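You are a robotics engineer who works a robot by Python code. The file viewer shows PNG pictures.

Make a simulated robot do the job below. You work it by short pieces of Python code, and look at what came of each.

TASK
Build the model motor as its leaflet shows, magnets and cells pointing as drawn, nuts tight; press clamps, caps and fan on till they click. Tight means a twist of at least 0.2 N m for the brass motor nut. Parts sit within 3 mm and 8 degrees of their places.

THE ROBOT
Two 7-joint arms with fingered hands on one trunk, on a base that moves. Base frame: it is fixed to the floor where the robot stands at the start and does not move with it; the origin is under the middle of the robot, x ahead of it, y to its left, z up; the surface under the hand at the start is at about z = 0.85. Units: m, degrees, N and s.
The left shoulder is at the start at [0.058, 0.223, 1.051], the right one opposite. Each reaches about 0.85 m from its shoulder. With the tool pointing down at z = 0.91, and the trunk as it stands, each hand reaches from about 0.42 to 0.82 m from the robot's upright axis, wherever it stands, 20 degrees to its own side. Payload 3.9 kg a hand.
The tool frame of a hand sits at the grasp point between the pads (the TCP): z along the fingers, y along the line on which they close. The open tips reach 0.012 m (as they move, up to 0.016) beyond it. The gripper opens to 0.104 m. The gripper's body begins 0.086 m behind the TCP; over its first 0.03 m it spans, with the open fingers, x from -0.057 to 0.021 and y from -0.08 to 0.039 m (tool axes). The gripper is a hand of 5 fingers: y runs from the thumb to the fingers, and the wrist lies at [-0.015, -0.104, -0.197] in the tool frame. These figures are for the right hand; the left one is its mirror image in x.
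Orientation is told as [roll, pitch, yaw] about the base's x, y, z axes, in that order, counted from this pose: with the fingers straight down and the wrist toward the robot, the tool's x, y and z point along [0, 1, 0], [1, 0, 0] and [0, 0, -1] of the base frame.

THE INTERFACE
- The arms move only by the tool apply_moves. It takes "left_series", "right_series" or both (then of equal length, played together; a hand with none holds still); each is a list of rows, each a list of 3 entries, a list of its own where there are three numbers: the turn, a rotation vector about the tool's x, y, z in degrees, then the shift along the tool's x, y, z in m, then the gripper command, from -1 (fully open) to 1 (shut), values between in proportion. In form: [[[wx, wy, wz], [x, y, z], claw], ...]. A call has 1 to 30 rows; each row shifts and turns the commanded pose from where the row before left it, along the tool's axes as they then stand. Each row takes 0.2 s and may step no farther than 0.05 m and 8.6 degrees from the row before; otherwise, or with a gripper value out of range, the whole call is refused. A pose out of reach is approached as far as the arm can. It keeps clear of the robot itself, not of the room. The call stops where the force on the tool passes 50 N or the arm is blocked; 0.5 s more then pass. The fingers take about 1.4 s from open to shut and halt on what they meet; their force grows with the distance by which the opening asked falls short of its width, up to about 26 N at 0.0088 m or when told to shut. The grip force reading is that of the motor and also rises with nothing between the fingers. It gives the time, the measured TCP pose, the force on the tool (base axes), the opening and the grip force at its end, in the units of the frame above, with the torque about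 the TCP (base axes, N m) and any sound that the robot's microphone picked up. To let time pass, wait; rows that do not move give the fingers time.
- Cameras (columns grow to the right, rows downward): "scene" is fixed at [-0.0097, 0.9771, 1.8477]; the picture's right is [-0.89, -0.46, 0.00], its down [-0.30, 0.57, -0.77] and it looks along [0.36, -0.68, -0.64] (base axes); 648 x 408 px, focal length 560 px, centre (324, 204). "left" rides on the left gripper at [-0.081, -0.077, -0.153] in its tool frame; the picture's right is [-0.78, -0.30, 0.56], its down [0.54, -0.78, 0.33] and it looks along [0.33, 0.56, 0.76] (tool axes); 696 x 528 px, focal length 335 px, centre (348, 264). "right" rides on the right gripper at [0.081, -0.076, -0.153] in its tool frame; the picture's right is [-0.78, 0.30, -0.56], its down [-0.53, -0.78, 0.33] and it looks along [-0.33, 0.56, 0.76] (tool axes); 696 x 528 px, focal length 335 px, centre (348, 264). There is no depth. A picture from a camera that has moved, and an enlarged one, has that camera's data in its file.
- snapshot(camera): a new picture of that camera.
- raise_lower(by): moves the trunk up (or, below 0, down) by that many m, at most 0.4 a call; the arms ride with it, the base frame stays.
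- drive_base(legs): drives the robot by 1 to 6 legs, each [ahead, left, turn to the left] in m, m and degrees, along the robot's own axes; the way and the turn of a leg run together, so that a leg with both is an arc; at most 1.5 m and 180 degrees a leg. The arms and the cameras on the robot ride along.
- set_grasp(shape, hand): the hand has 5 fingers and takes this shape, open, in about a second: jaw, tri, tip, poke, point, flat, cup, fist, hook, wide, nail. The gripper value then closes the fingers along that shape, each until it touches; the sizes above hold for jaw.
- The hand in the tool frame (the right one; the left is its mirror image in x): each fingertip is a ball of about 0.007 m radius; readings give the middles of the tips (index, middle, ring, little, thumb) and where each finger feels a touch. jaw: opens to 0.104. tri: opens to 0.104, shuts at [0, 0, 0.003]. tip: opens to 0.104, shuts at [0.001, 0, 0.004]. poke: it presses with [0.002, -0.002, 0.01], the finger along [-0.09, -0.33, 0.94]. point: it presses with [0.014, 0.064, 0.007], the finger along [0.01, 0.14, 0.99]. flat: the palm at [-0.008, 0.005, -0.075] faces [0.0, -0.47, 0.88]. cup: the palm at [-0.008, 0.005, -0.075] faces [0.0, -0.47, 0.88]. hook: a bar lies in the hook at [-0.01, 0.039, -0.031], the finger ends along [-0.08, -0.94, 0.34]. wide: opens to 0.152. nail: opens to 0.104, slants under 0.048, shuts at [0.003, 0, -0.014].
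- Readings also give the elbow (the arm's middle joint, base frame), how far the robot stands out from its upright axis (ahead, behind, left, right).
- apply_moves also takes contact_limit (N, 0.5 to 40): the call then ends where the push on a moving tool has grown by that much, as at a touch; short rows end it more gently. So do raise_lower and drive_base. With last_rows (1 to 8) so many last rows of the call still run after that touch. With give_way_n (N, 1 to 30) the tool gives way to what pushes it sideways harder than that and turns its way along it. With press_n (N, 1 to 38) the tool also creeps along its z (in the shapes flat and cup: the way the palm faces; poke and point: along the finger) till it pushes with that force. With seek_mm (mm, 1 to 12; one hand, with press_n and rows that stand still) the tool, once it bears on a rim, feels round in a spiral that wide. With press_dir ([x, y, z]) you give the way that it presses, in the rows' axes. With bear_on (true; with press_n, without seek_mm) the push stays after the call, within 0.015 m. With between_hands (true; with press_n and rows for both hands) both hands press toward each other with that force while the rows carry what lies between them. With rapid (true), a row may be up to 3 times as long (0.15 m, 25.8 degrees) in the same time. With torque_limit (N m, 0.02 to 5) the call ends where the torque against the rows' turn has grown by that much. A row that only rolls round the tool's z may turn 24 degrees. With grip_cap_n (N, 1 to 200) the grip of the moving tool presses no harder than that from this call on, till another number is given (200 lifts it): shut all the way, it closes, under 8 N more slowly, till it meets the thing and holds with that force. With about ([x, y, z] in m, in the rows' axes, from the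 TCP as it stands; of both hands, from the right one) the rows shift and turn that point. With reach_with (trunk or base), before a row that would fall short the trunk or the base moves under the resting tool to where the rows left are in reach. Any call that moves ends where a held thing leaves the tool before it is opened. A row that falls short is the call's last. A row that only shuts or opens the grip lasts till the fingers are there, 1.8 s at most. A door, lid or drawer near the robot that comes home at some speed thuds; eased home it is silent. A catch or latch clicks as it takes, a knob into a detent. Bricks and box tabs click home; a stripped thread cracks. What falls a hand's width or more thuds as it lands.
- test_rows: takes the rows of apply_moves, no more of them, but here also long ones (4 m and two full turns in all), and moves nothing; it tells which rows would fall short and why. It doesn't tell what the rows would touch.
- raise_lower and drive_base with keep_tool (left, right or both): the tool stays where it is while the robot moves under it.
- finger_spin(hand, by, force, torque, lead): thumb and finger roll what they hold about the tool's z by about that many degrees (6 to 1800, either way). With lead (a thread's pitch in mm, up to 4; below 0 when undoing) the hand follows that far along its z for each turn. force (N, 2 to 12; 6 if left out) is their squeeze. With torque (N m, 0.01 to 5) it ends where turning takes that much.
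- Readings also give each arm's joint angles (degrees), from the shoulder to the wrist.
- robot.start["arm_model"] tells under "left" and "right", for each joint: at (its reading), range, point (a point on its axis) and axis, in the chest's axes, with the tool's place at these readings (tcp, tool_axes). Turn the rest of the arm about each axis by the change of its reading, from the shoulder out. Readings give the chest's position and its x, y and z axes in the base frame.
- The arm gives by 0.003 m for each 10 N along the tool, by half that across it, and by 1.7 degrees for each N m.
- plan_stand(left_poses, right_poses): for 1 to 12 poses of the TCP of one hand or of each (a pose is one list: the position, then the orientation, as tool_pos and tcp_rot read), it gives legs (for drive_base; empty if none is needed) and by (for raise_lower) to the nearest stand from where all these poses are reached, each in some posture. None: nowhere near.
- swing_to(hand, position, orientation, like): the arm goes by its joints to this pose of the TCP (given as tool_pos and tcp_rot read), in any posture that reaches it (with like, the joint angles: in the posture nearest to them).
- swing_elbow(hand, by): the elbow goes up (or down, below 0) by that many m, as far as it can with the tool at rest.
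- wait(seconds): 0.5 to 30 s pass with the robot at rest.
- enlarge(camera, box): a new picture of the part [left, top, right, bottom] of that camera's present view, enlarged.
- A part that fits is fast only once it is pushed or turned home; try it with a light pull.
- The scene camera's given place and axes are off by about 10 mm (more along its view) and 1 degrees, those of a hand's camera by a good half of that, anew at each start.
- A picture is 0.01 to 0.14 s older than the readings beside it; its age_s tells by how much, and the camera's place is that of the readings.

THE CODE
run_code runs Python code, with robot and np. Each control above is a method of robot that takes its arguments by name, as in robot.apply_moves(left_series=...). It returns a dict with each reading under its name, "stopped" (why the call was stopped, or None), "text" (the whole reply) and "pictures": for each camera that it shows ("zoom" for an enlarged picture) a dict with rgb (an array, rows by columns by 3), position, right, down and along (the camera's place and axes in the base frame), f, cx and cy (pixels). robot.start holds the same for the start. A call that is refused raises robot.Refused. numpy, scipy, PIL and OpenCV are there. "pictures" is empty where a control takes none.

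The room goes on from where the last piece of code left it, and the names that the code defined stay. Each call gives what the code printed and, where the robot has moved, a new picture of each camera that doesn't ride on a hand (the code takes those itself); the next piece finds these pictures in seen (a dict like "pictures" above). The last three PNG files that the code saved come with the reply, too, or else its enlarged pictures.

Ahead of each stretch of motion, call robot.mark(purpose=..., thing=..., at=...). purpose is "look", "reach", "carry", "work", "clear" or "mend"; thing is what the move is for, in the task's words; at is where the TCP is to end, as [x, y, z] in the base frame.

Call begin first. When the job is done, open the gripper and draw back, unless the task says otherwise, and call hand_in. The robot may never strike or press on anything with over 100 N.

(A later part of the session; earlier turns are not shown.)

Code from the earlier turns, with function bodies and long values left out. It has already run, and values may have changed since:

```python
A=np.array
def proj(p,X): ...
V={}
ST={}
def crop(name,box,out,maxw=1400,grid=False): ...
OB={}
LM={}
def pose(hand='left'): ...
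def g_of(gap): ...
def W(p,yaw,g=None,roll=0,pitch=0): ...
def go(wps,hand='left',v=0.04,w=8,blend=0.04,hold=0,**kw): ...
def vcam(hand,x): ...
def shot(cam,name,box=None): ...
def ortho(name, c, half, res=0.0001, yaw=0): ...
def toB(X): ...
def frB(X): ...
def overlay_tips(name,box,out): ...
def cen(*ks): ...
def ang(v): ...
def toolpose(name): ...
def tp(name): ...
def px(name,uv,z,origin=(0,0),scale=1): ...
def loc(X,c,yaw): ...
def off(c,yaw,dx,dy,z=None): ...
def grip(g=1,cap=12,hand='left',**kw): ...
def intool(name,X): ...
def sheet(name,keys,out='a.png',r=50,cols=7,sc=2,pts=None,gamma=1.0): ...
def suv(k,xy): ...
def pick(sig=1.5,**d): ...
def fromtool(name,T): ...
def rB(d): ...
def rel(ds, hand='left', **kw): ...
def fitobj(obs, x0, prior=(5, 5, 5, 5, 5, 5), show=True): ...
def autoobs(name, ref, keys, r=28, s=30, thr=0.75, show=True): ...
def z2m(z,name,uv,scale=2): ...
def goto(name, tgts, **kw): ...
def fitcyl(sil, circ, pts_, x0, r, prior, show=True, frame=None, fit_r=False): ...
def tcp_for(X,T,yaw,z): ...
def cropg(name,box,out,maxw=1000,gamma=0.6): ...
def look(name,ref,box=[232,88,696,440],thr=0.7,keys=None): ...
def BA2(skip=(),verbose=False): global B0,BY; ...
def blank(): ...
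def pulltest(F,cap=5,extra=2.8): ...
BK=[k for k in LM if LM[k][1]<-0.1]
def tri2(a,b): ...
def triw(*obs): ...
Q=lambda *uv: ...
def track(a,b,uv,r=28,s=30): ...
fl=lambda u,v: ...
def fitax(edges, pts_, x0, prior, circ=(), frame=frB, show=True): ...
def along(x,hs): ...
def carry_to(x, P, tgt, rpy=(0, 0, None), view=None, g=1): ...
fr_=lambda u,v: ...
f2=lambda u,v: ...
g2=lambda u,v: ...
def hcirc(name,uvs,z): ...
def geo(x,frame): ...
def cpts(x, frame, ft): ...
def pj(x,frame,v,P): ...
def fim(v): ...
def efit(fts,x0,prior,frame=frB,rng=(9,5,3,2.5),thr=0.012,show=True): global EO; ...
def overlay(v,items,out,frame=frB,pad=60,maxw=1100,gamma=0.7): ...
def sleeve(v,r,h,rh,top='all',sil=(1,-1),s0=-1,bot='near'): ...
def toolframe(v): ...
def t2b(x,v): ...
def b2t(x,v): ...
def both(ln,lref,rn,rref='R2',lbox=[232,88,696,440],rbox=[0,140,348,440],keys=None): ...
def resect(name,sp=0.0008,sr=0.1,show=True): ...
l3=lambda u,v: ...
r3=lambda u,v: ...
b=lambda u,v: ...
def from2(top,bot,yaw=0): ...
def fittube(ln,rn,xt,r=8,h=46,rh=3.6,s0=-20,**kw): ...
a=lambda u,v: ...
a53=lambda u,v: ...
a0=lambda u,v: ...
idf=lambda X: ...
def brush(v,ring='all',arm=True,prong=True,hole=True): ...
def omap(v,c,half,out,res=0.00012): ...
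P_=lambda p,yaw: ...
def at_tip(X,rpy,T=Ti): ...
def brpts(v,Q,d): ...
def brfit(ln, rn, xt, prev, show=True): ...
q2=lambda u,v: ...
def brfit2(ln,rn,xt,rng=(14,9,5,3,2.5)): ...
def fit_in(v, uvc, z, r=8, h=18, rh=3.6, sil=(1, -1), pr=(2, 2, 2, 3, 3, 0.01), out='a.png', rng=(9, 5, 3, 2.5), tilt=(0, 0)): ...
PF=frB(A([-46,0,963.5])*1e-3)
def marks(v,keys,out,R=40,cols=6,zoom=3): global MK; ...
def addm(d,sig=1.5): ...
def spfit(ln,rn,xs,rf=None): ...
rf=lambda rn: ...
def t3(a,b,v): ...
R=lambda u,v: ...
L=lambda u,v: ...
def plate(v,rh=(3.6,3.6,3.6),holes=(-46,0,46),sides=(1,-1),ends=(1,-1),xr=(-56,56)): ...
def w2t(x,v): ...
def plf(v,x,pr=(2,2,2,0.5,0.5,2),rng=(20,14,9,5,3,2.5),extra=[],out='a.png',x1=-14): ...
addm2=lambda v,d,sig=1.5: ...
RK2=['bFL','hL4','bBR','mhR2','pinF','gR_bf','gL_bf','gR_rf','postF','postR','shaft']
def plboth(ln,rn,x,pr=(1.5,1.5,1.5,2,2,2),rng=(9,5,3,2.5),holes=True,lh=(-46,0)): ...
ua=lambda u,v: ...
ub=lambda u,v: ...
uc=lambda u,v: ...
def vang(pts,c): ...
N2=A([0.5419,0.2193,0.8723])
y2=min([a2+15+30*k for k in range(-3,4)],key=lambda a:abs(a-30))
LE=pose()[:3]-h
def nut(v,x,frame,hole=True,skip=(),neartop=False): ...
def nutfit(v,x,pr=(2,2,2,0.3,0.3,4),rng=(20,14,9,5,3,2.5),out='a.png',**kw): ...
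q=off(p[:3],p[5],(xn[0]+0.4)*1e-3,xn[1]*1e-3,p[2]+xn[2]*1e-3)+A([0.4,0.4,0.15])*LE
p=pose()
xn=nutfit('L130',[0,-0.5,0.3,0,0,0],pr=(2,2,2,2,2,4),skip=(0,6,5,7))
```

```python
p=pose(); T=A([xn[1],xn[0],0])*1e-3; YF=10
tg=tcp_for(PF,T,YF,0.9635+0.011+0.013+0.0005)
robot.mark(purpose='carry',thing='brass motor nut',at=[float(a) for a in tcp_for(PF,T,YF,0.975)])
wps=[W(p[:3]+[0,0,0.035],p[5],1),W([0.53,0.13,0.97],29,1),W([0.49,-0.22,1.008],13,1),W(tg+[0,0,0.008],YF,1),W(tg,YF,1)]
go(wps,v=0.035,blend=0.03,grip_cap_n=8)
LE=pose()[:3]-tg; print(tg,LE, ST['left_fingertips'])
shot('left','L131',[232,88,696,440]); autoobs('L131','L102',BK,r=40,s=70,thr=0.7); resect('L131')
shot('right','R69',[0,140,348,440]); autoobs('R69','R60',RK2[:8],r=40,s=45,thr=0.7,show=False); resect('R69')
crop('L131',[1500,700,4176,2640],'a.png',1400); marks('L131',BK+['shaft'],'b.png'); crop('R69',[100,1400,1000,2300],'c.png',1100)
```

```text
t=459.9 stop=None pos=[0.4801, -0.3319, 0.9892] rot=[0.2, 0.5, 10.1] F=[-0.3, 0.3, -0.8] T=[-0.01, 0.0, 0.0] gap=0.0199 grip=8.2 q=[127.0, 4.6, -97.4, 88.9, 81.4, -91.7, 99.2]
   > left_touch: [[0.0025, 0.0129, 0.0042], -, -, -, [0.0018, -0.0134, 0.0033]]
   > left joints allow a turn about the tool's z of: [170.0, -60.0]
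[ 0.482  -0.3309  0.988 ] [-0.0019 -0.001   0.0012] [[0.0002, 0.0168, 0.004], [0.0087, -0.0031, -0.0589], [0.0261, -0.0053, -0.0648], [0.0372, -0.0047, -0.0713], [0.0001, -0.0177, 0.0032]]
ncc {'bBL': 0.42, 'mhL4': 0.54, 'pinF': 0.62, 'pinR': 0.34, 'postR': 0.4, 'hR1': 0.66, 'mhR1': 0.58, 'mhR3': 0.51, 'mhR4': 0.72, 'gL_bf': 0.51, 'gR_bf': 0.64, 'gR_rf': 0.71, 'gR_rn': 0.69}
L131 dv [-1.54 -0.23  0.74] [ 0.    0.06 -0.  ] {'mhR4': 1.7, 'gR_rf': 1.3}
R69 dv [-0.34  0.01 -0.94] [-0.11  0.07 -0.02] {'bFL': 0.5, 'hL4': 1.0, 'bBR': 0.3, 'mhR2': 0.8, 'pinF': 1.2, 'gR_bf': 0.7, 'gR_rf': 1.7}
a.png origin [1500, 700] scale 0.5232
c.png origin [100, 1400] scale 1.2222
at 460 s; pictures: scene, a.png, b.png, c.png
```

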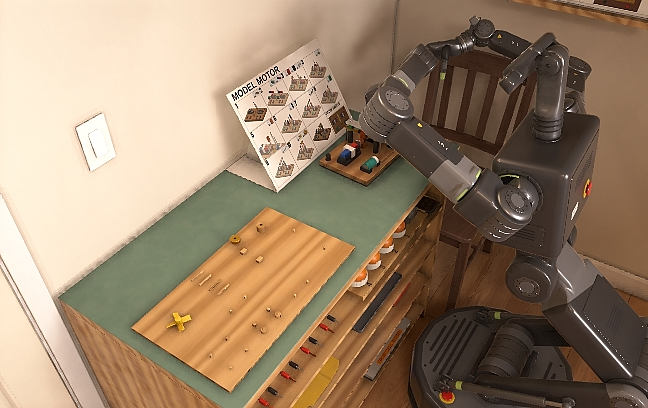

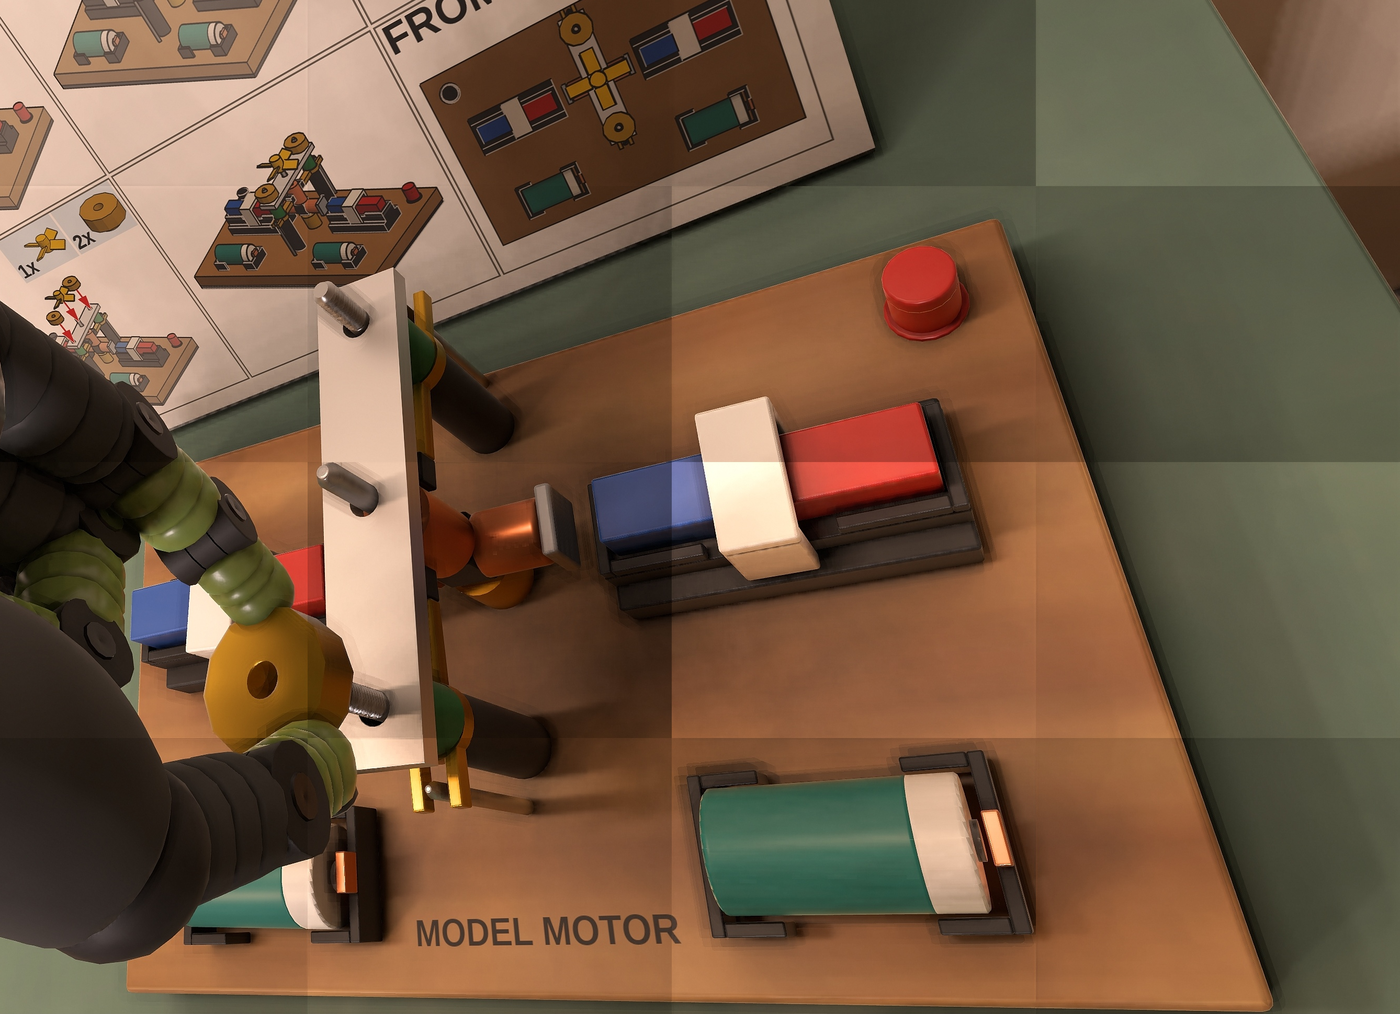

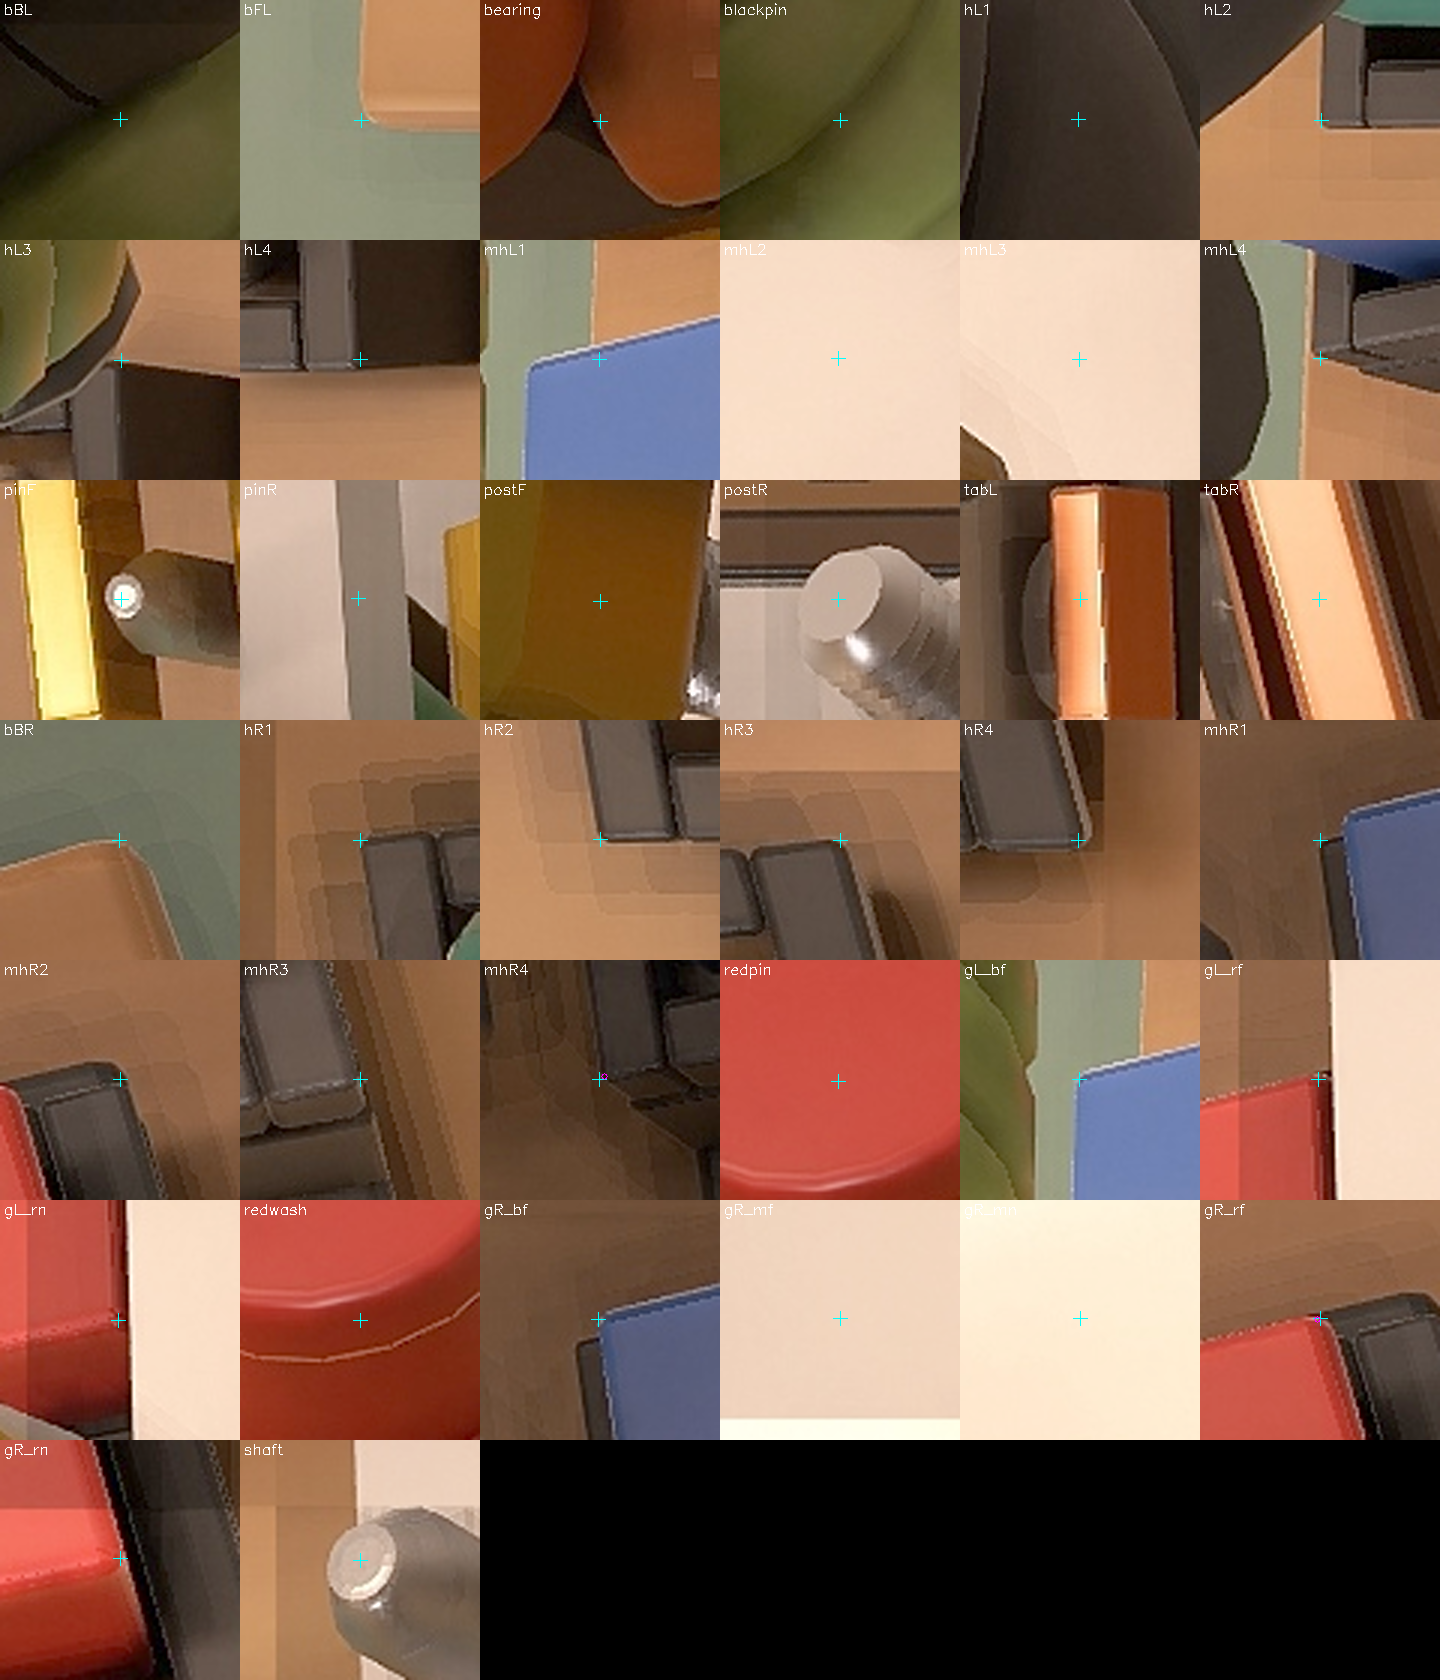

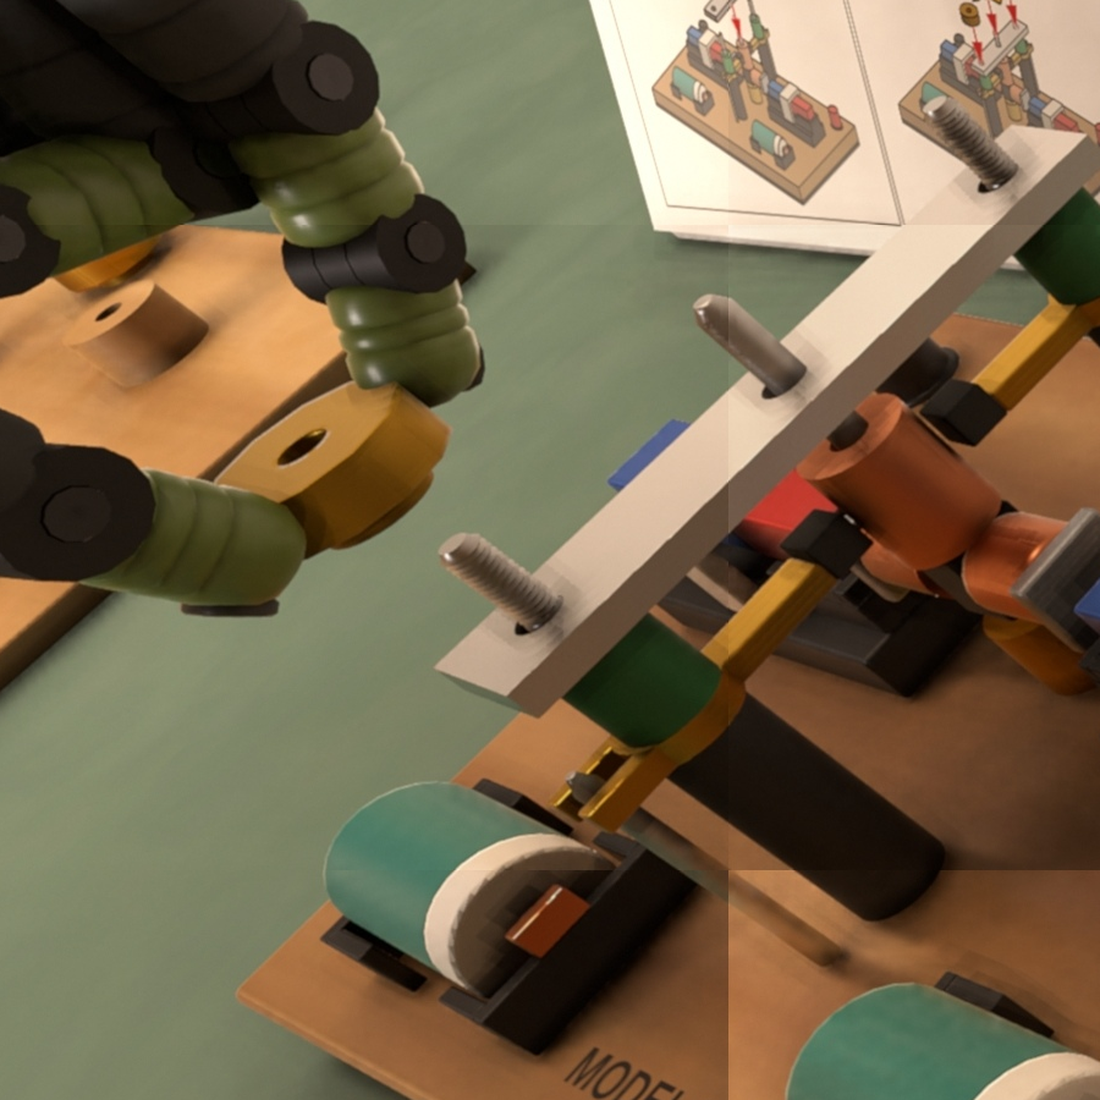

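```python
addm({'pinF':(124,596),'postR':(842,598)},sig=0.8)
addm({'bFL':(364,118),'hL2':(1321,124),'hL3':(116,363),'mhL4':(1315,358),'bBR':(120,842),'hR1':(363,840),'hR2':(600,838),'hR3':(842,843),'hR4':(1085,846),'mhR1':(1321,843),'gL_bf':(1079,1078),'gR_bf':(602,1320),'gR_rn':(120,1556),'shaft':(361,1561)},sig=2); resect('L131')
print('tool',np.round(toB(tp('L131')[:3])*1e3,2),np.round(tp('L131')[3:],2))
xn=nutfit('L131',xn,pr=(2,2,2,4,4,4),skip=(0,6,5,7)); along(t2b(xn,'L131'),(0,-13))
marks('R69',['postF','postR','shaft','pinF'],'b.png',cols=4)
xb=t2b(xn,'L131'); overlay('R69',[(xb,nut('R69',xb,frB,neartop=True))],'c.png',maxw=900,pad=100)
```

```text
L131 dv [-1.67 -0.03  0.77] [-0.03  0.03 -0.  ] {'mhR4': 1.2, 'gR_rf': 1.9, 'pinF': 0.9, 'postR': 0.2, 'bFL': 1.5, 'hL2': 1.1, 'hL3': 2.2, 'mhL4': 2.1, 'bBR': 0.3, 'hR1': 0.4, 'hR2': 0.8, 'hR3': 0.9, 'hR4': 2.6, 'mhR1': 1.1, 'gL_bf': 0.3, 'gR_bf': 0.6, 'gR_rn': 1.2, 'shaft': 1.0}
tool [-46.63  -1.94 988.13] [ 0.03  0.59 10.08]
efit [-0.84  1.24  0.72  0.31  0.5   0.08] sd [0.18 0.2  0.37 0.46 0.55 0.99] [(33, 0.4), (11, 0.2), (14, 0.0), (9, 0.3), (11, 0.5), (11, 0.7), (12, 0.2), (11, 0.5), (9, 1.0)]
a.png origin [1739, 1712] scale 1.5358
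0 [-47.83  -1.05 988.85]
-13 [-48.09  -1.06 975.86]
c.png origin [162, 1606] scale 2.2277
at 460 s; pictures: a.png, b.png, c.png
```

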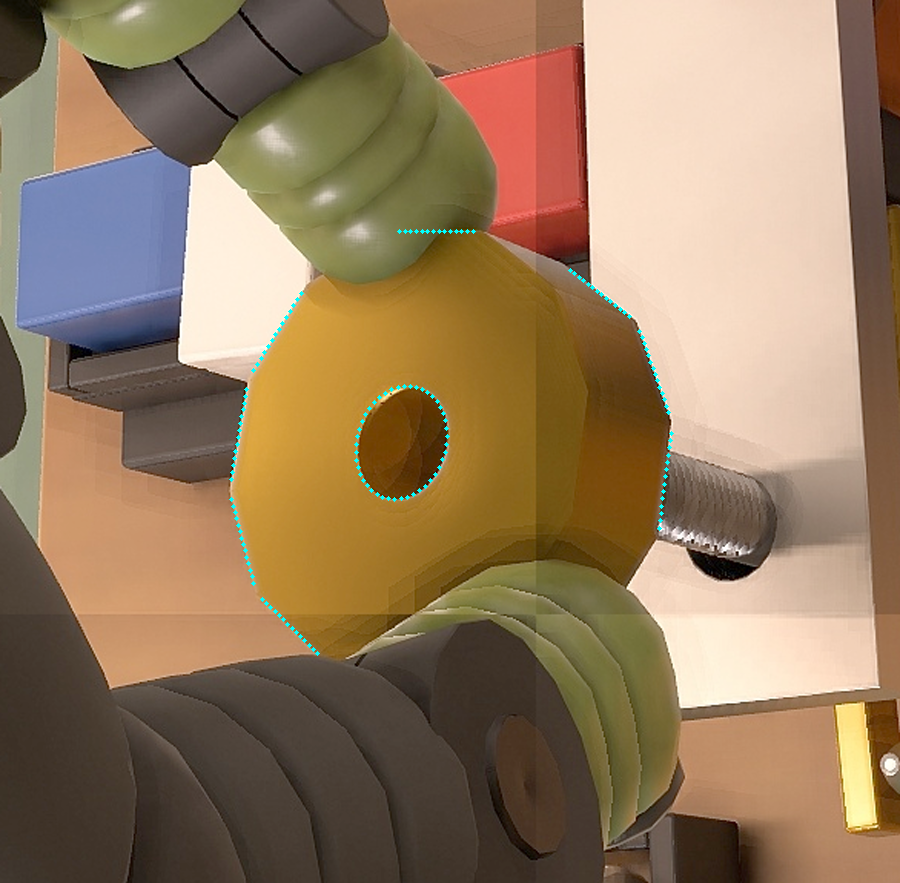

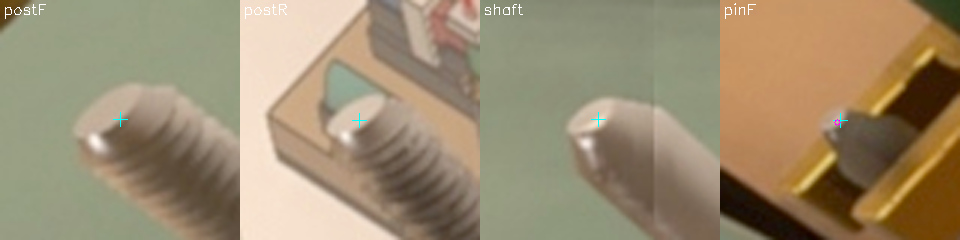

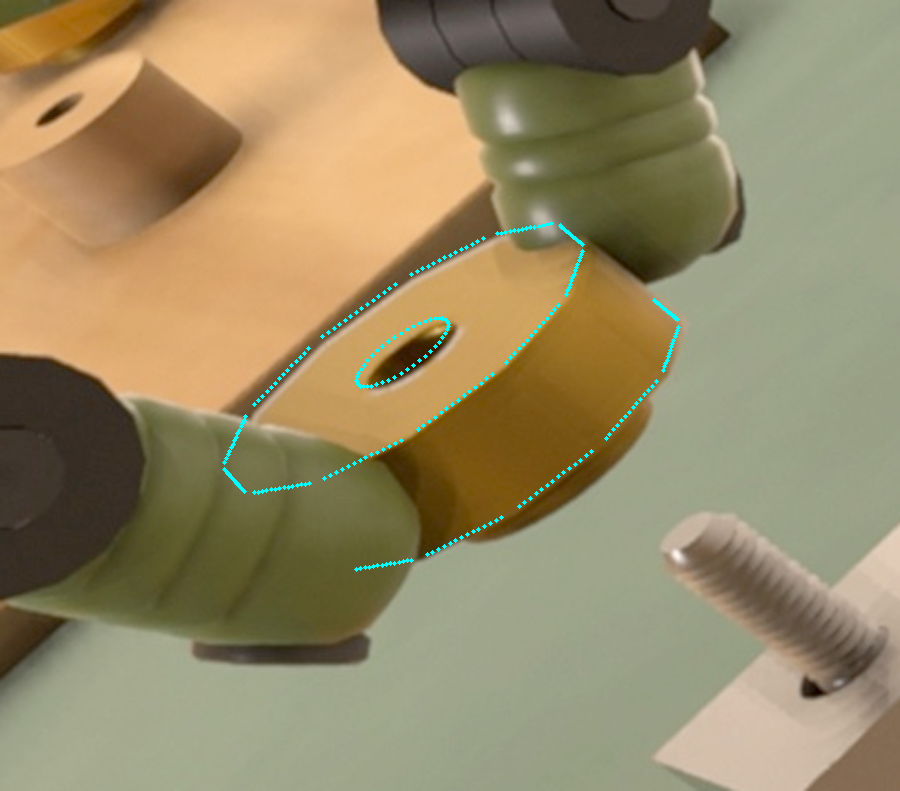

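```python
addm({'postF':(108,111),'postR':(357,112),'shaft':(594,115)},sig=0.5); resect('R69')
def nutboth(ln,rn,x,pr=(1.5,1.5,1.5,3,3,3),rng=(14,9,5,3,2.5),rc=8,lskip=(0,6,5,7),rskip=(5,6,7),hole=True,show=True):
    x=A(x[:6],float); f=nut(ln,x,frB,skip=lskip,hole=hole)+nut(rn,x,frB,skip=rskip,hole=hole)+([('c',rn,-13,rc,(-50,60))] if rc else [])
    x=efit(f,x,pr,rng=rng,show=show); along(x,(0,-13)); return x,f
for rc in (None,7,7.5,8,8.5,9):
    x,f=nutboth('L131','R69',xb,rc=rc)
xb,f=nutboth('L131','R69',xb,rc=8); overlay('R69',[(xb,f)],'a.png',maxw=900,pad=100); print(b2t(xb,'L131'))
```

```text
R69 dv [ 0.47  0.49 -2.52] [-0.04  0.03  0.07] {'bFL': 1.6, 'hL4': 2.7, 'bBR': 1.6, 'mhR2': 0.3, 'pinF': 2.5, 'gR_bf': 1.0, 'gR_rf': 2.5, 'postF': 1.6, 'postR': 0.4, 'shaft': 0.7}
efit [-47.46  -0.18 987.51   0.06   0.69  19.78] sd [0.05 0.06 0.06 0.26 0.45 1.06] [(35, 0.4), (7, 0.8), (7, 1.7), (11, 0.1), (1, 0.5), (12, 0.1), (14, 0.1), (8, 0.4), (10, 1.5), (23, 0.4), (3, 0.6), (6, 0.3), (14, 0.2), (12, 0.3), (2, 1.4), (13, 0.1), (12, 0.2), (7, 0.2), (0, None)]
0 [-47.46  -0.18 987.51]
-13 [-47.62  -0.22 974.51]
efit [-47.46  -0.17 987.5    0.01   0.57  19.86] sd [0.05 0.06 0.06 0.27 0.44 1.03] [(37, 0.4), (8, 0.7), (9, 1.6), (11, 0.3), (1, 0.3), (13, 0.1), (12, 0.2), (12, 0.4), (9, 1.4), (23, 0.4), (3, 0.5), (7, 0.4), (11, 0.1), (10, 0.5), (2, 1.6), (13, 0.1), (12, 0.3), (4, 0.4), (0, None), (1, 1.7)]
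0 [-47.46  -0.17 987.5 ]
-13 [-47.58  -0.21 974.5 ]
efit [-47.46  -0.17 987.49   0.04   0.67  19.8 ] sd [0.05 0.06 0.06 0.27 0.43 1.03] [(35, 0.4), (4, 0.7), (10, 1.7), (12, 0.3), (1, 0.1), (13, 0.2), (13, 0.2), (11, 0.4), (10, 1.5), (25, 0.4), (3, 0.4), (11, 0.2), (14, 0.1), (12, 0.5), (0, None), (14, 0.2), (10, 0.2), (6, 0.2), (0, None), (10, 0.5)]
0 [-47.46  -0.17 987.49]
-13 [-47.6   -0.21 974.49]
efit [-47.47  -0.19 987.52   0.02   0.65  19.67] sd [0.05 0.06 0.06 0.25 0.45 1.04] [(39, 0.4), (6, 0.8), (8, 1.7), (11, 0.4), (0, None), (12, 0.1), (14, 0.2), (11, 0.4), (9, 1.6), (22, 0.5), (2, 0.5), (6, 0.3), (13, 0.2), (13, 0.4), (2, 1.5), (13, 0.1), (13, 0.3), (5, 0.1), (0, None), (5, 0.6)]
0 [-47.47  -0.19 987.52]
-13 [-47.61  -0.23 974.52]
efit [-47.47  -0.18 987.51   0.08   0.69  20.22] sd [0.05 0.06 0.06 0.25 0.43 1.08] [(34, 0.3), (8, 0.8), (9, 1.7), (11, 0.3), (2, 2.4), (14, 0.2), (12, 0.3), (10, 0.4), (6, 1.5), (22, 0.3), (1, 0.3), (10, 0.3), (12, 0.2), (12, 0.3), (2, 0.7), (12, 0.1), (13, 0.2), (4, 0.1), (0, None), (1, 2.3)]
0 [-47.47  -0.18 987.51]
-13 [-47.62  -0.21 974.51]
efit [-47.45  -0.18 987.51   0.02   0.63  19.75] sd [0.05 0.06 0.06 0.26 0.42 0.96] [(34, 0.4), (8, 0.7), (11, 1.7), (10, 0.2), (1, 0.0), (14, 0.1), (13, 0.2), (13, 0.3), (10, 1.3), (22, 0.3), (2, 1.0), (11, 0.3), (12, 0.2), (14, 0.4), (1, 1.3), (12, 0.1), (11, 0.2), (5, 0.1), (0, None), (0, None)]
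0 [-47.45  -0.18 987.51]
-13 [-47.59  -0.22 974.51]
efit [-47.47  -0.19 987.52   0.02   0.65  19.67] sd [0.05 0.06 0.06 0.25 0.45 1.04] [(39, 0.4), (6, 0.8), (8, 1.7), (11, 0.4), (0, None), (12, 0.1), (14, 0.2), (11, 0.4), (9, 1.6), (22, 0.5), (2, 0.5), (6, 0.3), (13, 0.2), (13, 0.4), (2, 1.5), (13, 0.1), (13, 0.3), (5, 0.1), (0, None), (5, 0.6)]
0 [-47.47  -0.19 987.52]
-13 [-47.61  -0.23 974.52]
a.png origin [166, 1606] scale 2.2333
[-0.195   1.9315 -0.611  -0.008   0.0603  0.0345]
at 460 s; pictures: a.png
```

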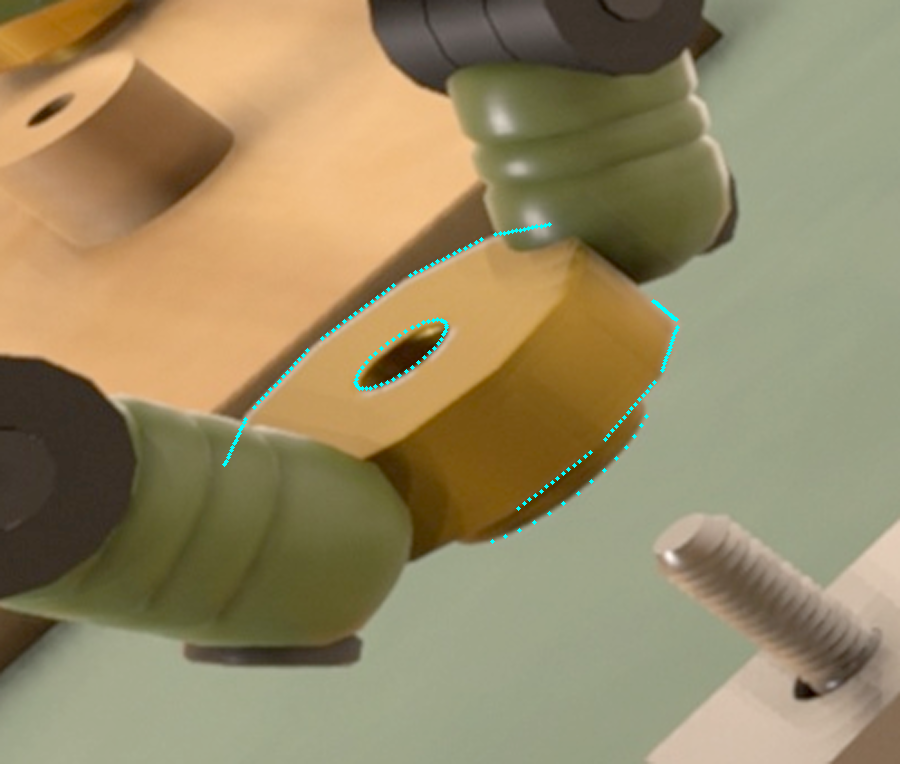

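```python
w=carry_to(xb,[0,0,-13],[-46,0,965.3],rpy=(0,0,None),view='L131'); w[:3]=list(A(w[:3])+0.25*LE*[1,1,0])
go([w],v=0.003,contact_limit=3,grip_cap_n=8); print(np.round(w,4))
xs=b2t(xb,'L131')
def see(ln,lref,rn,rref='R69',keys=None,rkeys=None):
    look(ln,lref,keys=keys or [k for k in BK if k not in('postF',)]); shot('right',rn,[0,140,348,440]); autoobs(rn,rref,rkeys or RK2[:8]+['postR','shaft'],r=40,s=45,thr=0.7,show=False); resect(rn)
see('L132','L131','R70')
xb,f=nutboth('L132','R70',t2b(xs,'L132'),rc=7.7); print(b2t(xb,'L132'))
overlay('R70',[(xb,f)],'a.png',maxw=900,pad=100); overlay('L132',[(xb,f)],'b.png',maxw=900,pad=150)
```

```text
t=461.2 stop=None pos=[0.482, -0.3328, 0.9784] rot=[0.1, -0.5, 10.0] F=[-0.8, -0.2, -0.8] T=[-0.01, -0.03, -0.02] gap=0.0199 grip=7.8 q=[126.3, 4.6, -98.4, 90.3, 79.7, -91.2, 100.8]
   > left_touch: [[0.0022, 0.0126, 0.004], -, -, -, [0.0021, -0.0133, 0.0024]]
   > left joints allow a turn about the tool's z of: [170.0, -60.0]
[ 0.4811 -0.3322  0.98    0.1817 -0.1456 10.1     1.    ]
L132 dv [ 0.18 -0.19 -0.3 ] [ 0.03 -0.    0.08] {'hL2': 2.3, 'pinF': 0.4, 'bBR': 1.9, 'hR1': 0.6, 'hR2': 1.3, 'hR3': 0.8, 'hR4': 2.9, 'mhR1': 2.9, 'mhR4': 1.3, 'gL_bf': 30.2, 'gR_bf': 0.7, 'gR_rf': 3.8, 'gR_rn': 2.4}
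tool [-45.55  -1.18 978.42] [ 0.04 -0.57 10.06]
R70 dv [ 0.5   0.72 -1.69] [-0.08  0.12  0.03] {'bFL': 1.0, 'hL4': 1.6, 'bBR': 1.9, 'mhR2': 0.3, 'pinF': 1.7, 'gR_bf': 1.0, 'gR_rf': 2.2, 'postR': 0.9, 'shaft': 0.5}
efit [-46.26   0.97 977.23  -1.07   0.87  20.01] sd [0.05 0.06 0.06 0.25 0.42 1.1 ] [(38, 0.2), (2, 1.9), (0, None), (0, None), (1, 0.1), (12, 0.1), (12, 0.1), (8, 0.8), (3, 2.7), (31, 0.5), (4, 0.2), (13, 0.3), (12, 0.0), (14, 0.1), (2, 0.0), (13, 0.4), (13, 0.3), (7, 0.1), (4, 0.8), (12, 0.6)]
0 [-46.26   0.97 977.23]
-13 [-46.37   0.68 964.23]
[ 0.0397  2.2642 -1.1926 -1.1063  1.4333  0.3938]
a.png origin [227, 1639] scale 2.2843
b.png origin [1744, 1714] scale 1.5491
at 461 s; pictures: scene, a.png, b.png
```

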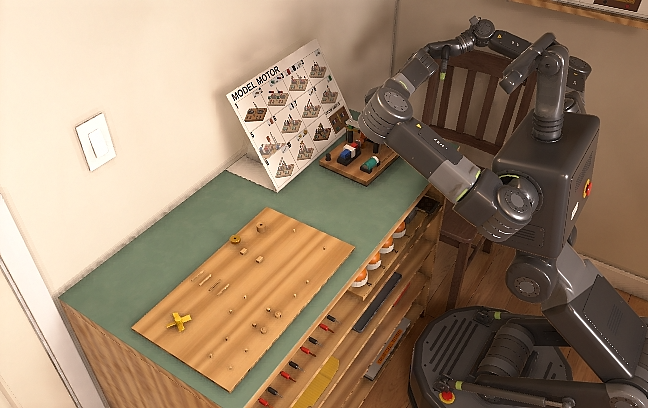

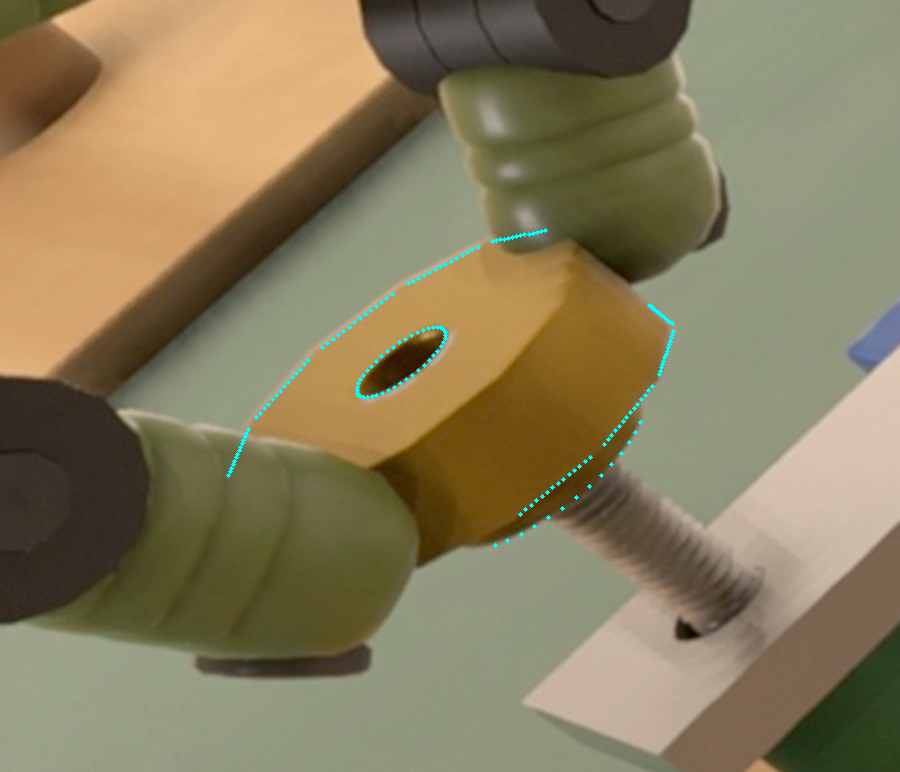

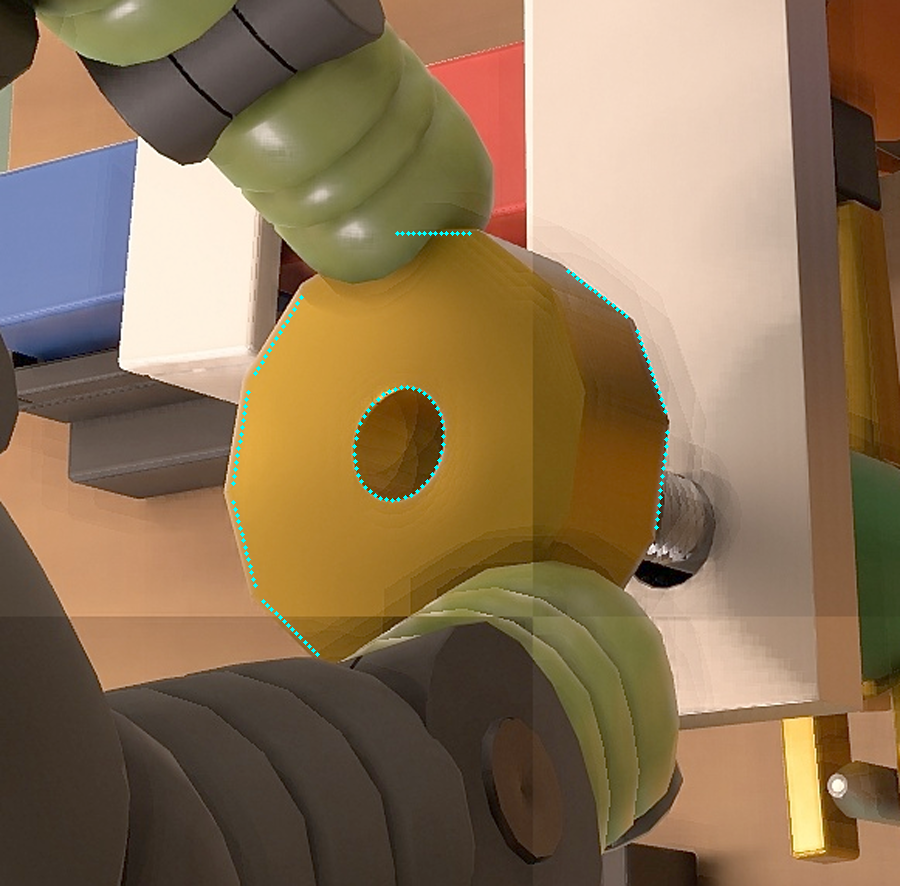

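```python
def clean(v,mx=8):
    for _ in range(4):
        r={k:np.linalg.norm(proj(V[v],LM[k])[0]-A(OB[(vv,k)][:2])) for (vv,k) in list(OB) if vv==v and k in LM}
        k=max(r,key=r.get)
        if r[k]<mx: break
        OB.pop((v,k)); resect(v,show=False)
    print(v,'tool',np.round(toB(tp(v)[:3])*1e3,2),np.round(tp(v)[3:],2))
clean('L132')
xa=t2b(xs,'L132'); along(xa,(0,-13))
xb,f=nutboth('L132','R70',xa,rc=7.7,rng=(6,4,3,2.5)); print(b2t(xb,'L132'))
```

```text
L132 tool [-45.49  -1.09 978.28] [-0.01 -0.55 10.02]
0 [-46.32   0.66 977.66]
-13 [-46.21   0.7  964.67]
efit [-46.25   0.91 977.34  -0.67  -0.76  19.29] sd [0.05 0.06 0.07 0.3  0.38 0.95] [(38, 0.2), (8, 1.9), (6, 1.3), (7, 1.0), (0, None), (13, 0.2), (12, 0.2), (14, 0.0), (7, 1.6), (27, 0.4), (5, 0.2), (13, 0.1), (7, 0.4), (8, 0.7), (3, 0.2), (14, 0.2), (10, 0.4), (6, 0.3), (0, None), (10, 0.3)]
0 [-46.25   0.91 977.34]
-13 [-46.03   0.82 964.34]
[-0.0525  2.1364 -0.942  -0.6684 -0.2111 -0.2866]
at 461 s; pictures: none, as the robot has not moved
```

```python
rel([(0.1,-0.7,-0.4),(0.1,-0.7,-9.0)],v=0.0012,blend=0.0003,contact_limit=3,grip_cap_n=8)
xs=b2t(xb,'L132')
see('L133','L132','R71'); clean('L133')
xb,f=nutboth('L133','R71',t2b(xs,'L133'),rc=7.7); print(b2t(xb,'L133'))
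overlay('R71',[(xb,f)],'a.png',maxw=900,pad=100); overlay('L133',[(xb,f)],'b.png',maxw=900,pad=150)
```

```text
t=463.4 stop=None pos=[0.4815, -0.3329, 0.9715] rot=[0.1, -0.6, 10.1] F=[1.2, 1.0, -0.6] T=[-0.02, 0.01, 0.02] gap=0.0198 grip=7.5 q=[126.6, 4.2, -99.5, 90.6, 80.0, -90.2, 101.7]
   > left_touch: [[0.0022, 0.0127, 0.0035], -, -, -, [0.0032, -0.0129, 0.0026]]
   > left joints allow a turn about the tool's z of: [170.0, -70.0]
L133 dv [-0.56  0.19 -1.18] [-0.02  0.1   0.01] {'pinF': 0.6, 'bBR': 1.9, 'hR1': 1.3, 'hR2': 2.0, 'hR3': 1.0, 'hR4': 3.5, 'mhR1': 4.7, 'mhR4': 1.2, 'gR_bf': 1.0, 'gR_rf': 5.7, 'gR_rn': 2.9}
tool [-45.77  -2.76 970.66] [ 0.1  -0.51 10.11]
R71 dv [ 0.39  0.54 -1.75] [-0.08  0.11  0.03] {'bFL': 1.2, 'hL4': 1.6, 'bBR': 1.9, 'mhR2': 0.4, 'pinF': 1.7, 'gR_bf': 1.0, 'gR_rf': 1.8, 'postR': 0.8, 'shaft': 0.4}
L133 tool [-45.77  -2.76 970.66] [ 0.1  -0.51 10.11]
efit [-46.74  -0.07 969.57  -1.3   -0.12  18.79] sd [0.05 0.07 0.07 0.28 0.53 1.2 ] [(40, 0.3), (6, 1.8), (0, None), (0, None), (2, 0.5), (10, 0.1), (13, 0.0), (10, 0.5), (2, 1.6), (23, 0.2), (3, 0.5), (8, 0.9), (13, 0.3), (12, 0.1), (3, 0.2), (12, 0.5), (10, 0.3), (7, 0.4), (0, None), (10, 0.7)]
0 [-46.74  -0.07 969.57]
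-13 [-46.62  -0.34 956.57]
[-0.0165  2.8575 -1.0917 -1.4106  0.3934 -0.8751]
a.png origin [267, 1670] scale 2.3136
b.png origin [1739, 1717] scale 1.5517
at 463 s; pictures: scene, a.png, b.png
```

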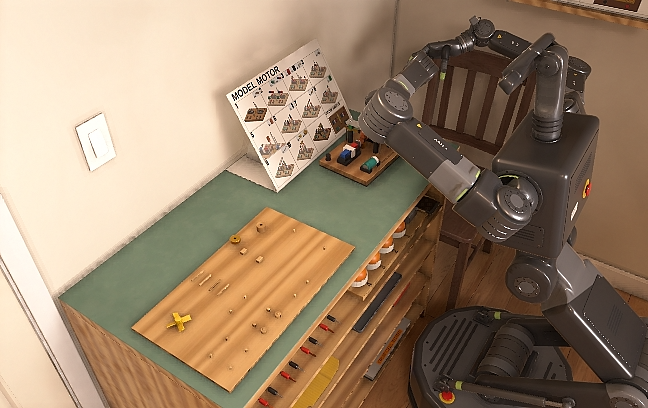

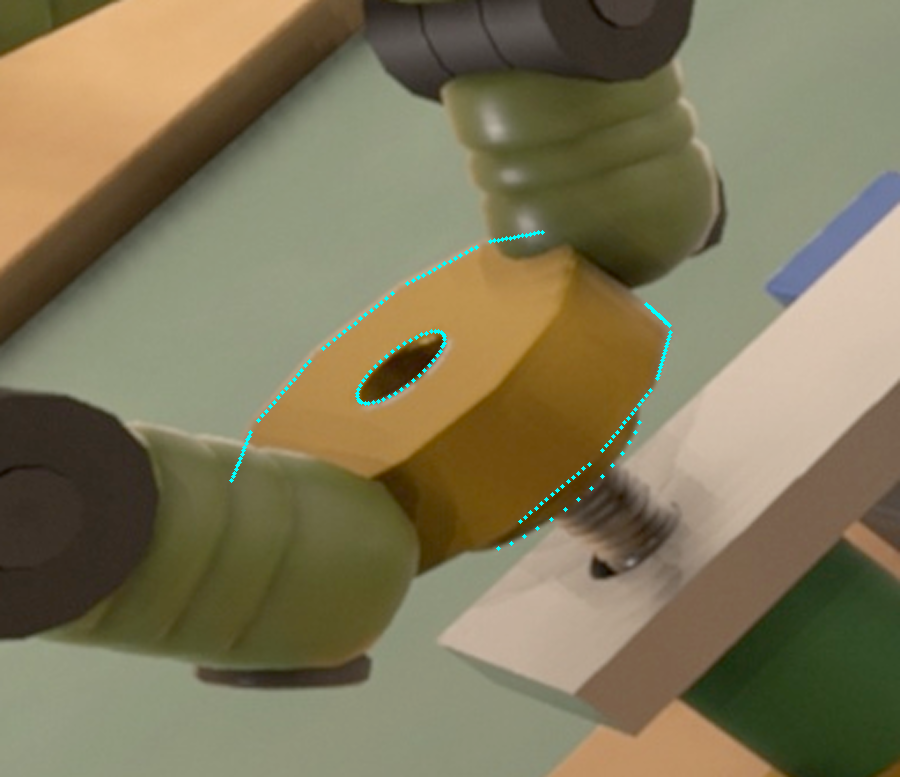

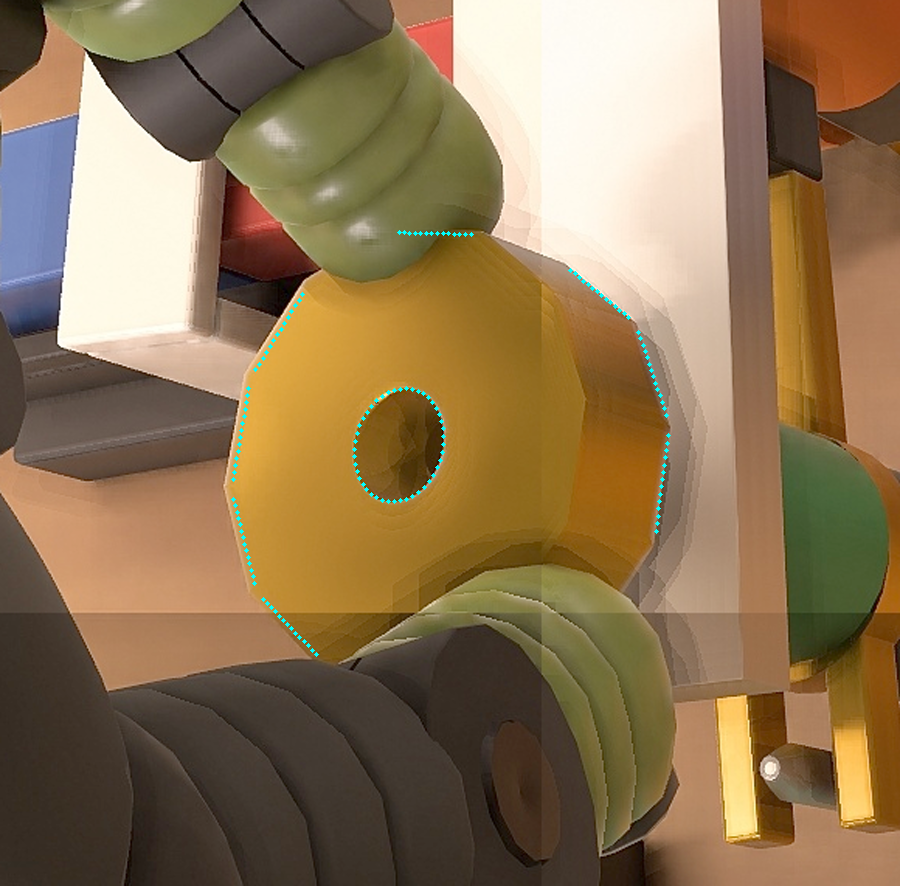

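```python
rel([(0.5,0.8,-1.5),(0.5,0.8,-10.5)],v=0.0012,blend=0.0003,contact_limit=3,grip_cap_n=8)
xs=b2t(xb,'L133'); xs[1]-=0.5
see('L134','L133','R72'); clean('L134')
xb,f=nutboth('L134','R72',t2b(xs,'L134'),rc=7.7); print(b2t(xb,'L134'))
overlay('R72',[(xb,f)],'a.png',maxw=900,pad=100); overlay('L134',[(xb,f)],'b.png',maxw=900,pad=150)
```

```text
t=465.2 stop=stopped in row 7 (left hand): the force on the tool changed by as much as was asked; the commanded pose now lies on the row's line, as far along as the tool got pos=[0.483, -0.3323, 0.9652] rot=[0.1, -0.5, 10.0] F=[-0.3, -1.6, -0.6] T=[0.0, 0.01, -0.03] gap=0.0203 grip=8.2 q=[126.0, 4.4, -99.8, 90.9, 79.5, -89.9, 101.9]
   > left_touch: [[0.0009, 0.0131, 0.0039], -, -, -, [0.0019, -0.0133, 0.0025]]
   > left joints allow a turn about the tool's z of: [170.0, -70.0]
   > stopped in row 7 (left hand): the force on the tool changed by as much as was asked; the commanded pose now lies on the row's line, as far along as the tool got
L134 dv [-0.14  0.09  0.91] [ 0.01  0.07 -0.02] {'pinF': 1.1, 'bBR': 2.3, 'hR1': 1.3, 'hR2': 2.0, 'hR3': 0.7, 'hR4': 3.2, 'mhR1': 4.7, 'mhR4': 1.3, 'gR_bf': 0.9, 'gR_rf': 6.7, 'gR_rn': 2.3}
tool [-44.84  -1.82 965.63] [ 0.04 -0.49 10.05]
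R72 dv [ 0.37  0.66 -1.65] [-0.08  0.11  0.03] {'bFL': 1.1, 'hL4': 1.5, 'bBR': 1.8, 'mhR2': 0.5, 'pinF': 1.7, 'gR_bf': 1.0, 'gR_rf': 2.1, 'postR': 0.9, 'shaft': 0.4}
L134 tool [-44.84  -1.82 965.63] [ 0.04 -0.49 10.05]
efit [-46.09   0.22 964.3   -0.15   0.2   19.59] sd [0.05 0.08 0.07 0.28 0.42 1.58] [(37, 0.3), (9, 1.9), (4, 1.5), (3, 1.4), (2, 1.5), (9, 0.6), (3, 0.8), (11, 0.5), (0, None), (23, 0.8), (8, 0.5), (13, 0.4), (12, 0.1), (12, 0.0), (1, 0.2), (13, 0.2), (10, 0.5), (13, 0.4), (5, 0.3), (8, 0.6)]
0 [-46.09   0.22 964.3 ]
-13 [-46.12   0.17 951.3 ]
[-0.5031  2.3412 -1.3199 -0.1929  0.6832 -0.014 ]
a.png origin [293, 1685] scale 2.3196
b.png origin [1744, 1720] scale 1.5464
at 465 s; pictures: scene, a.png, b.png
```

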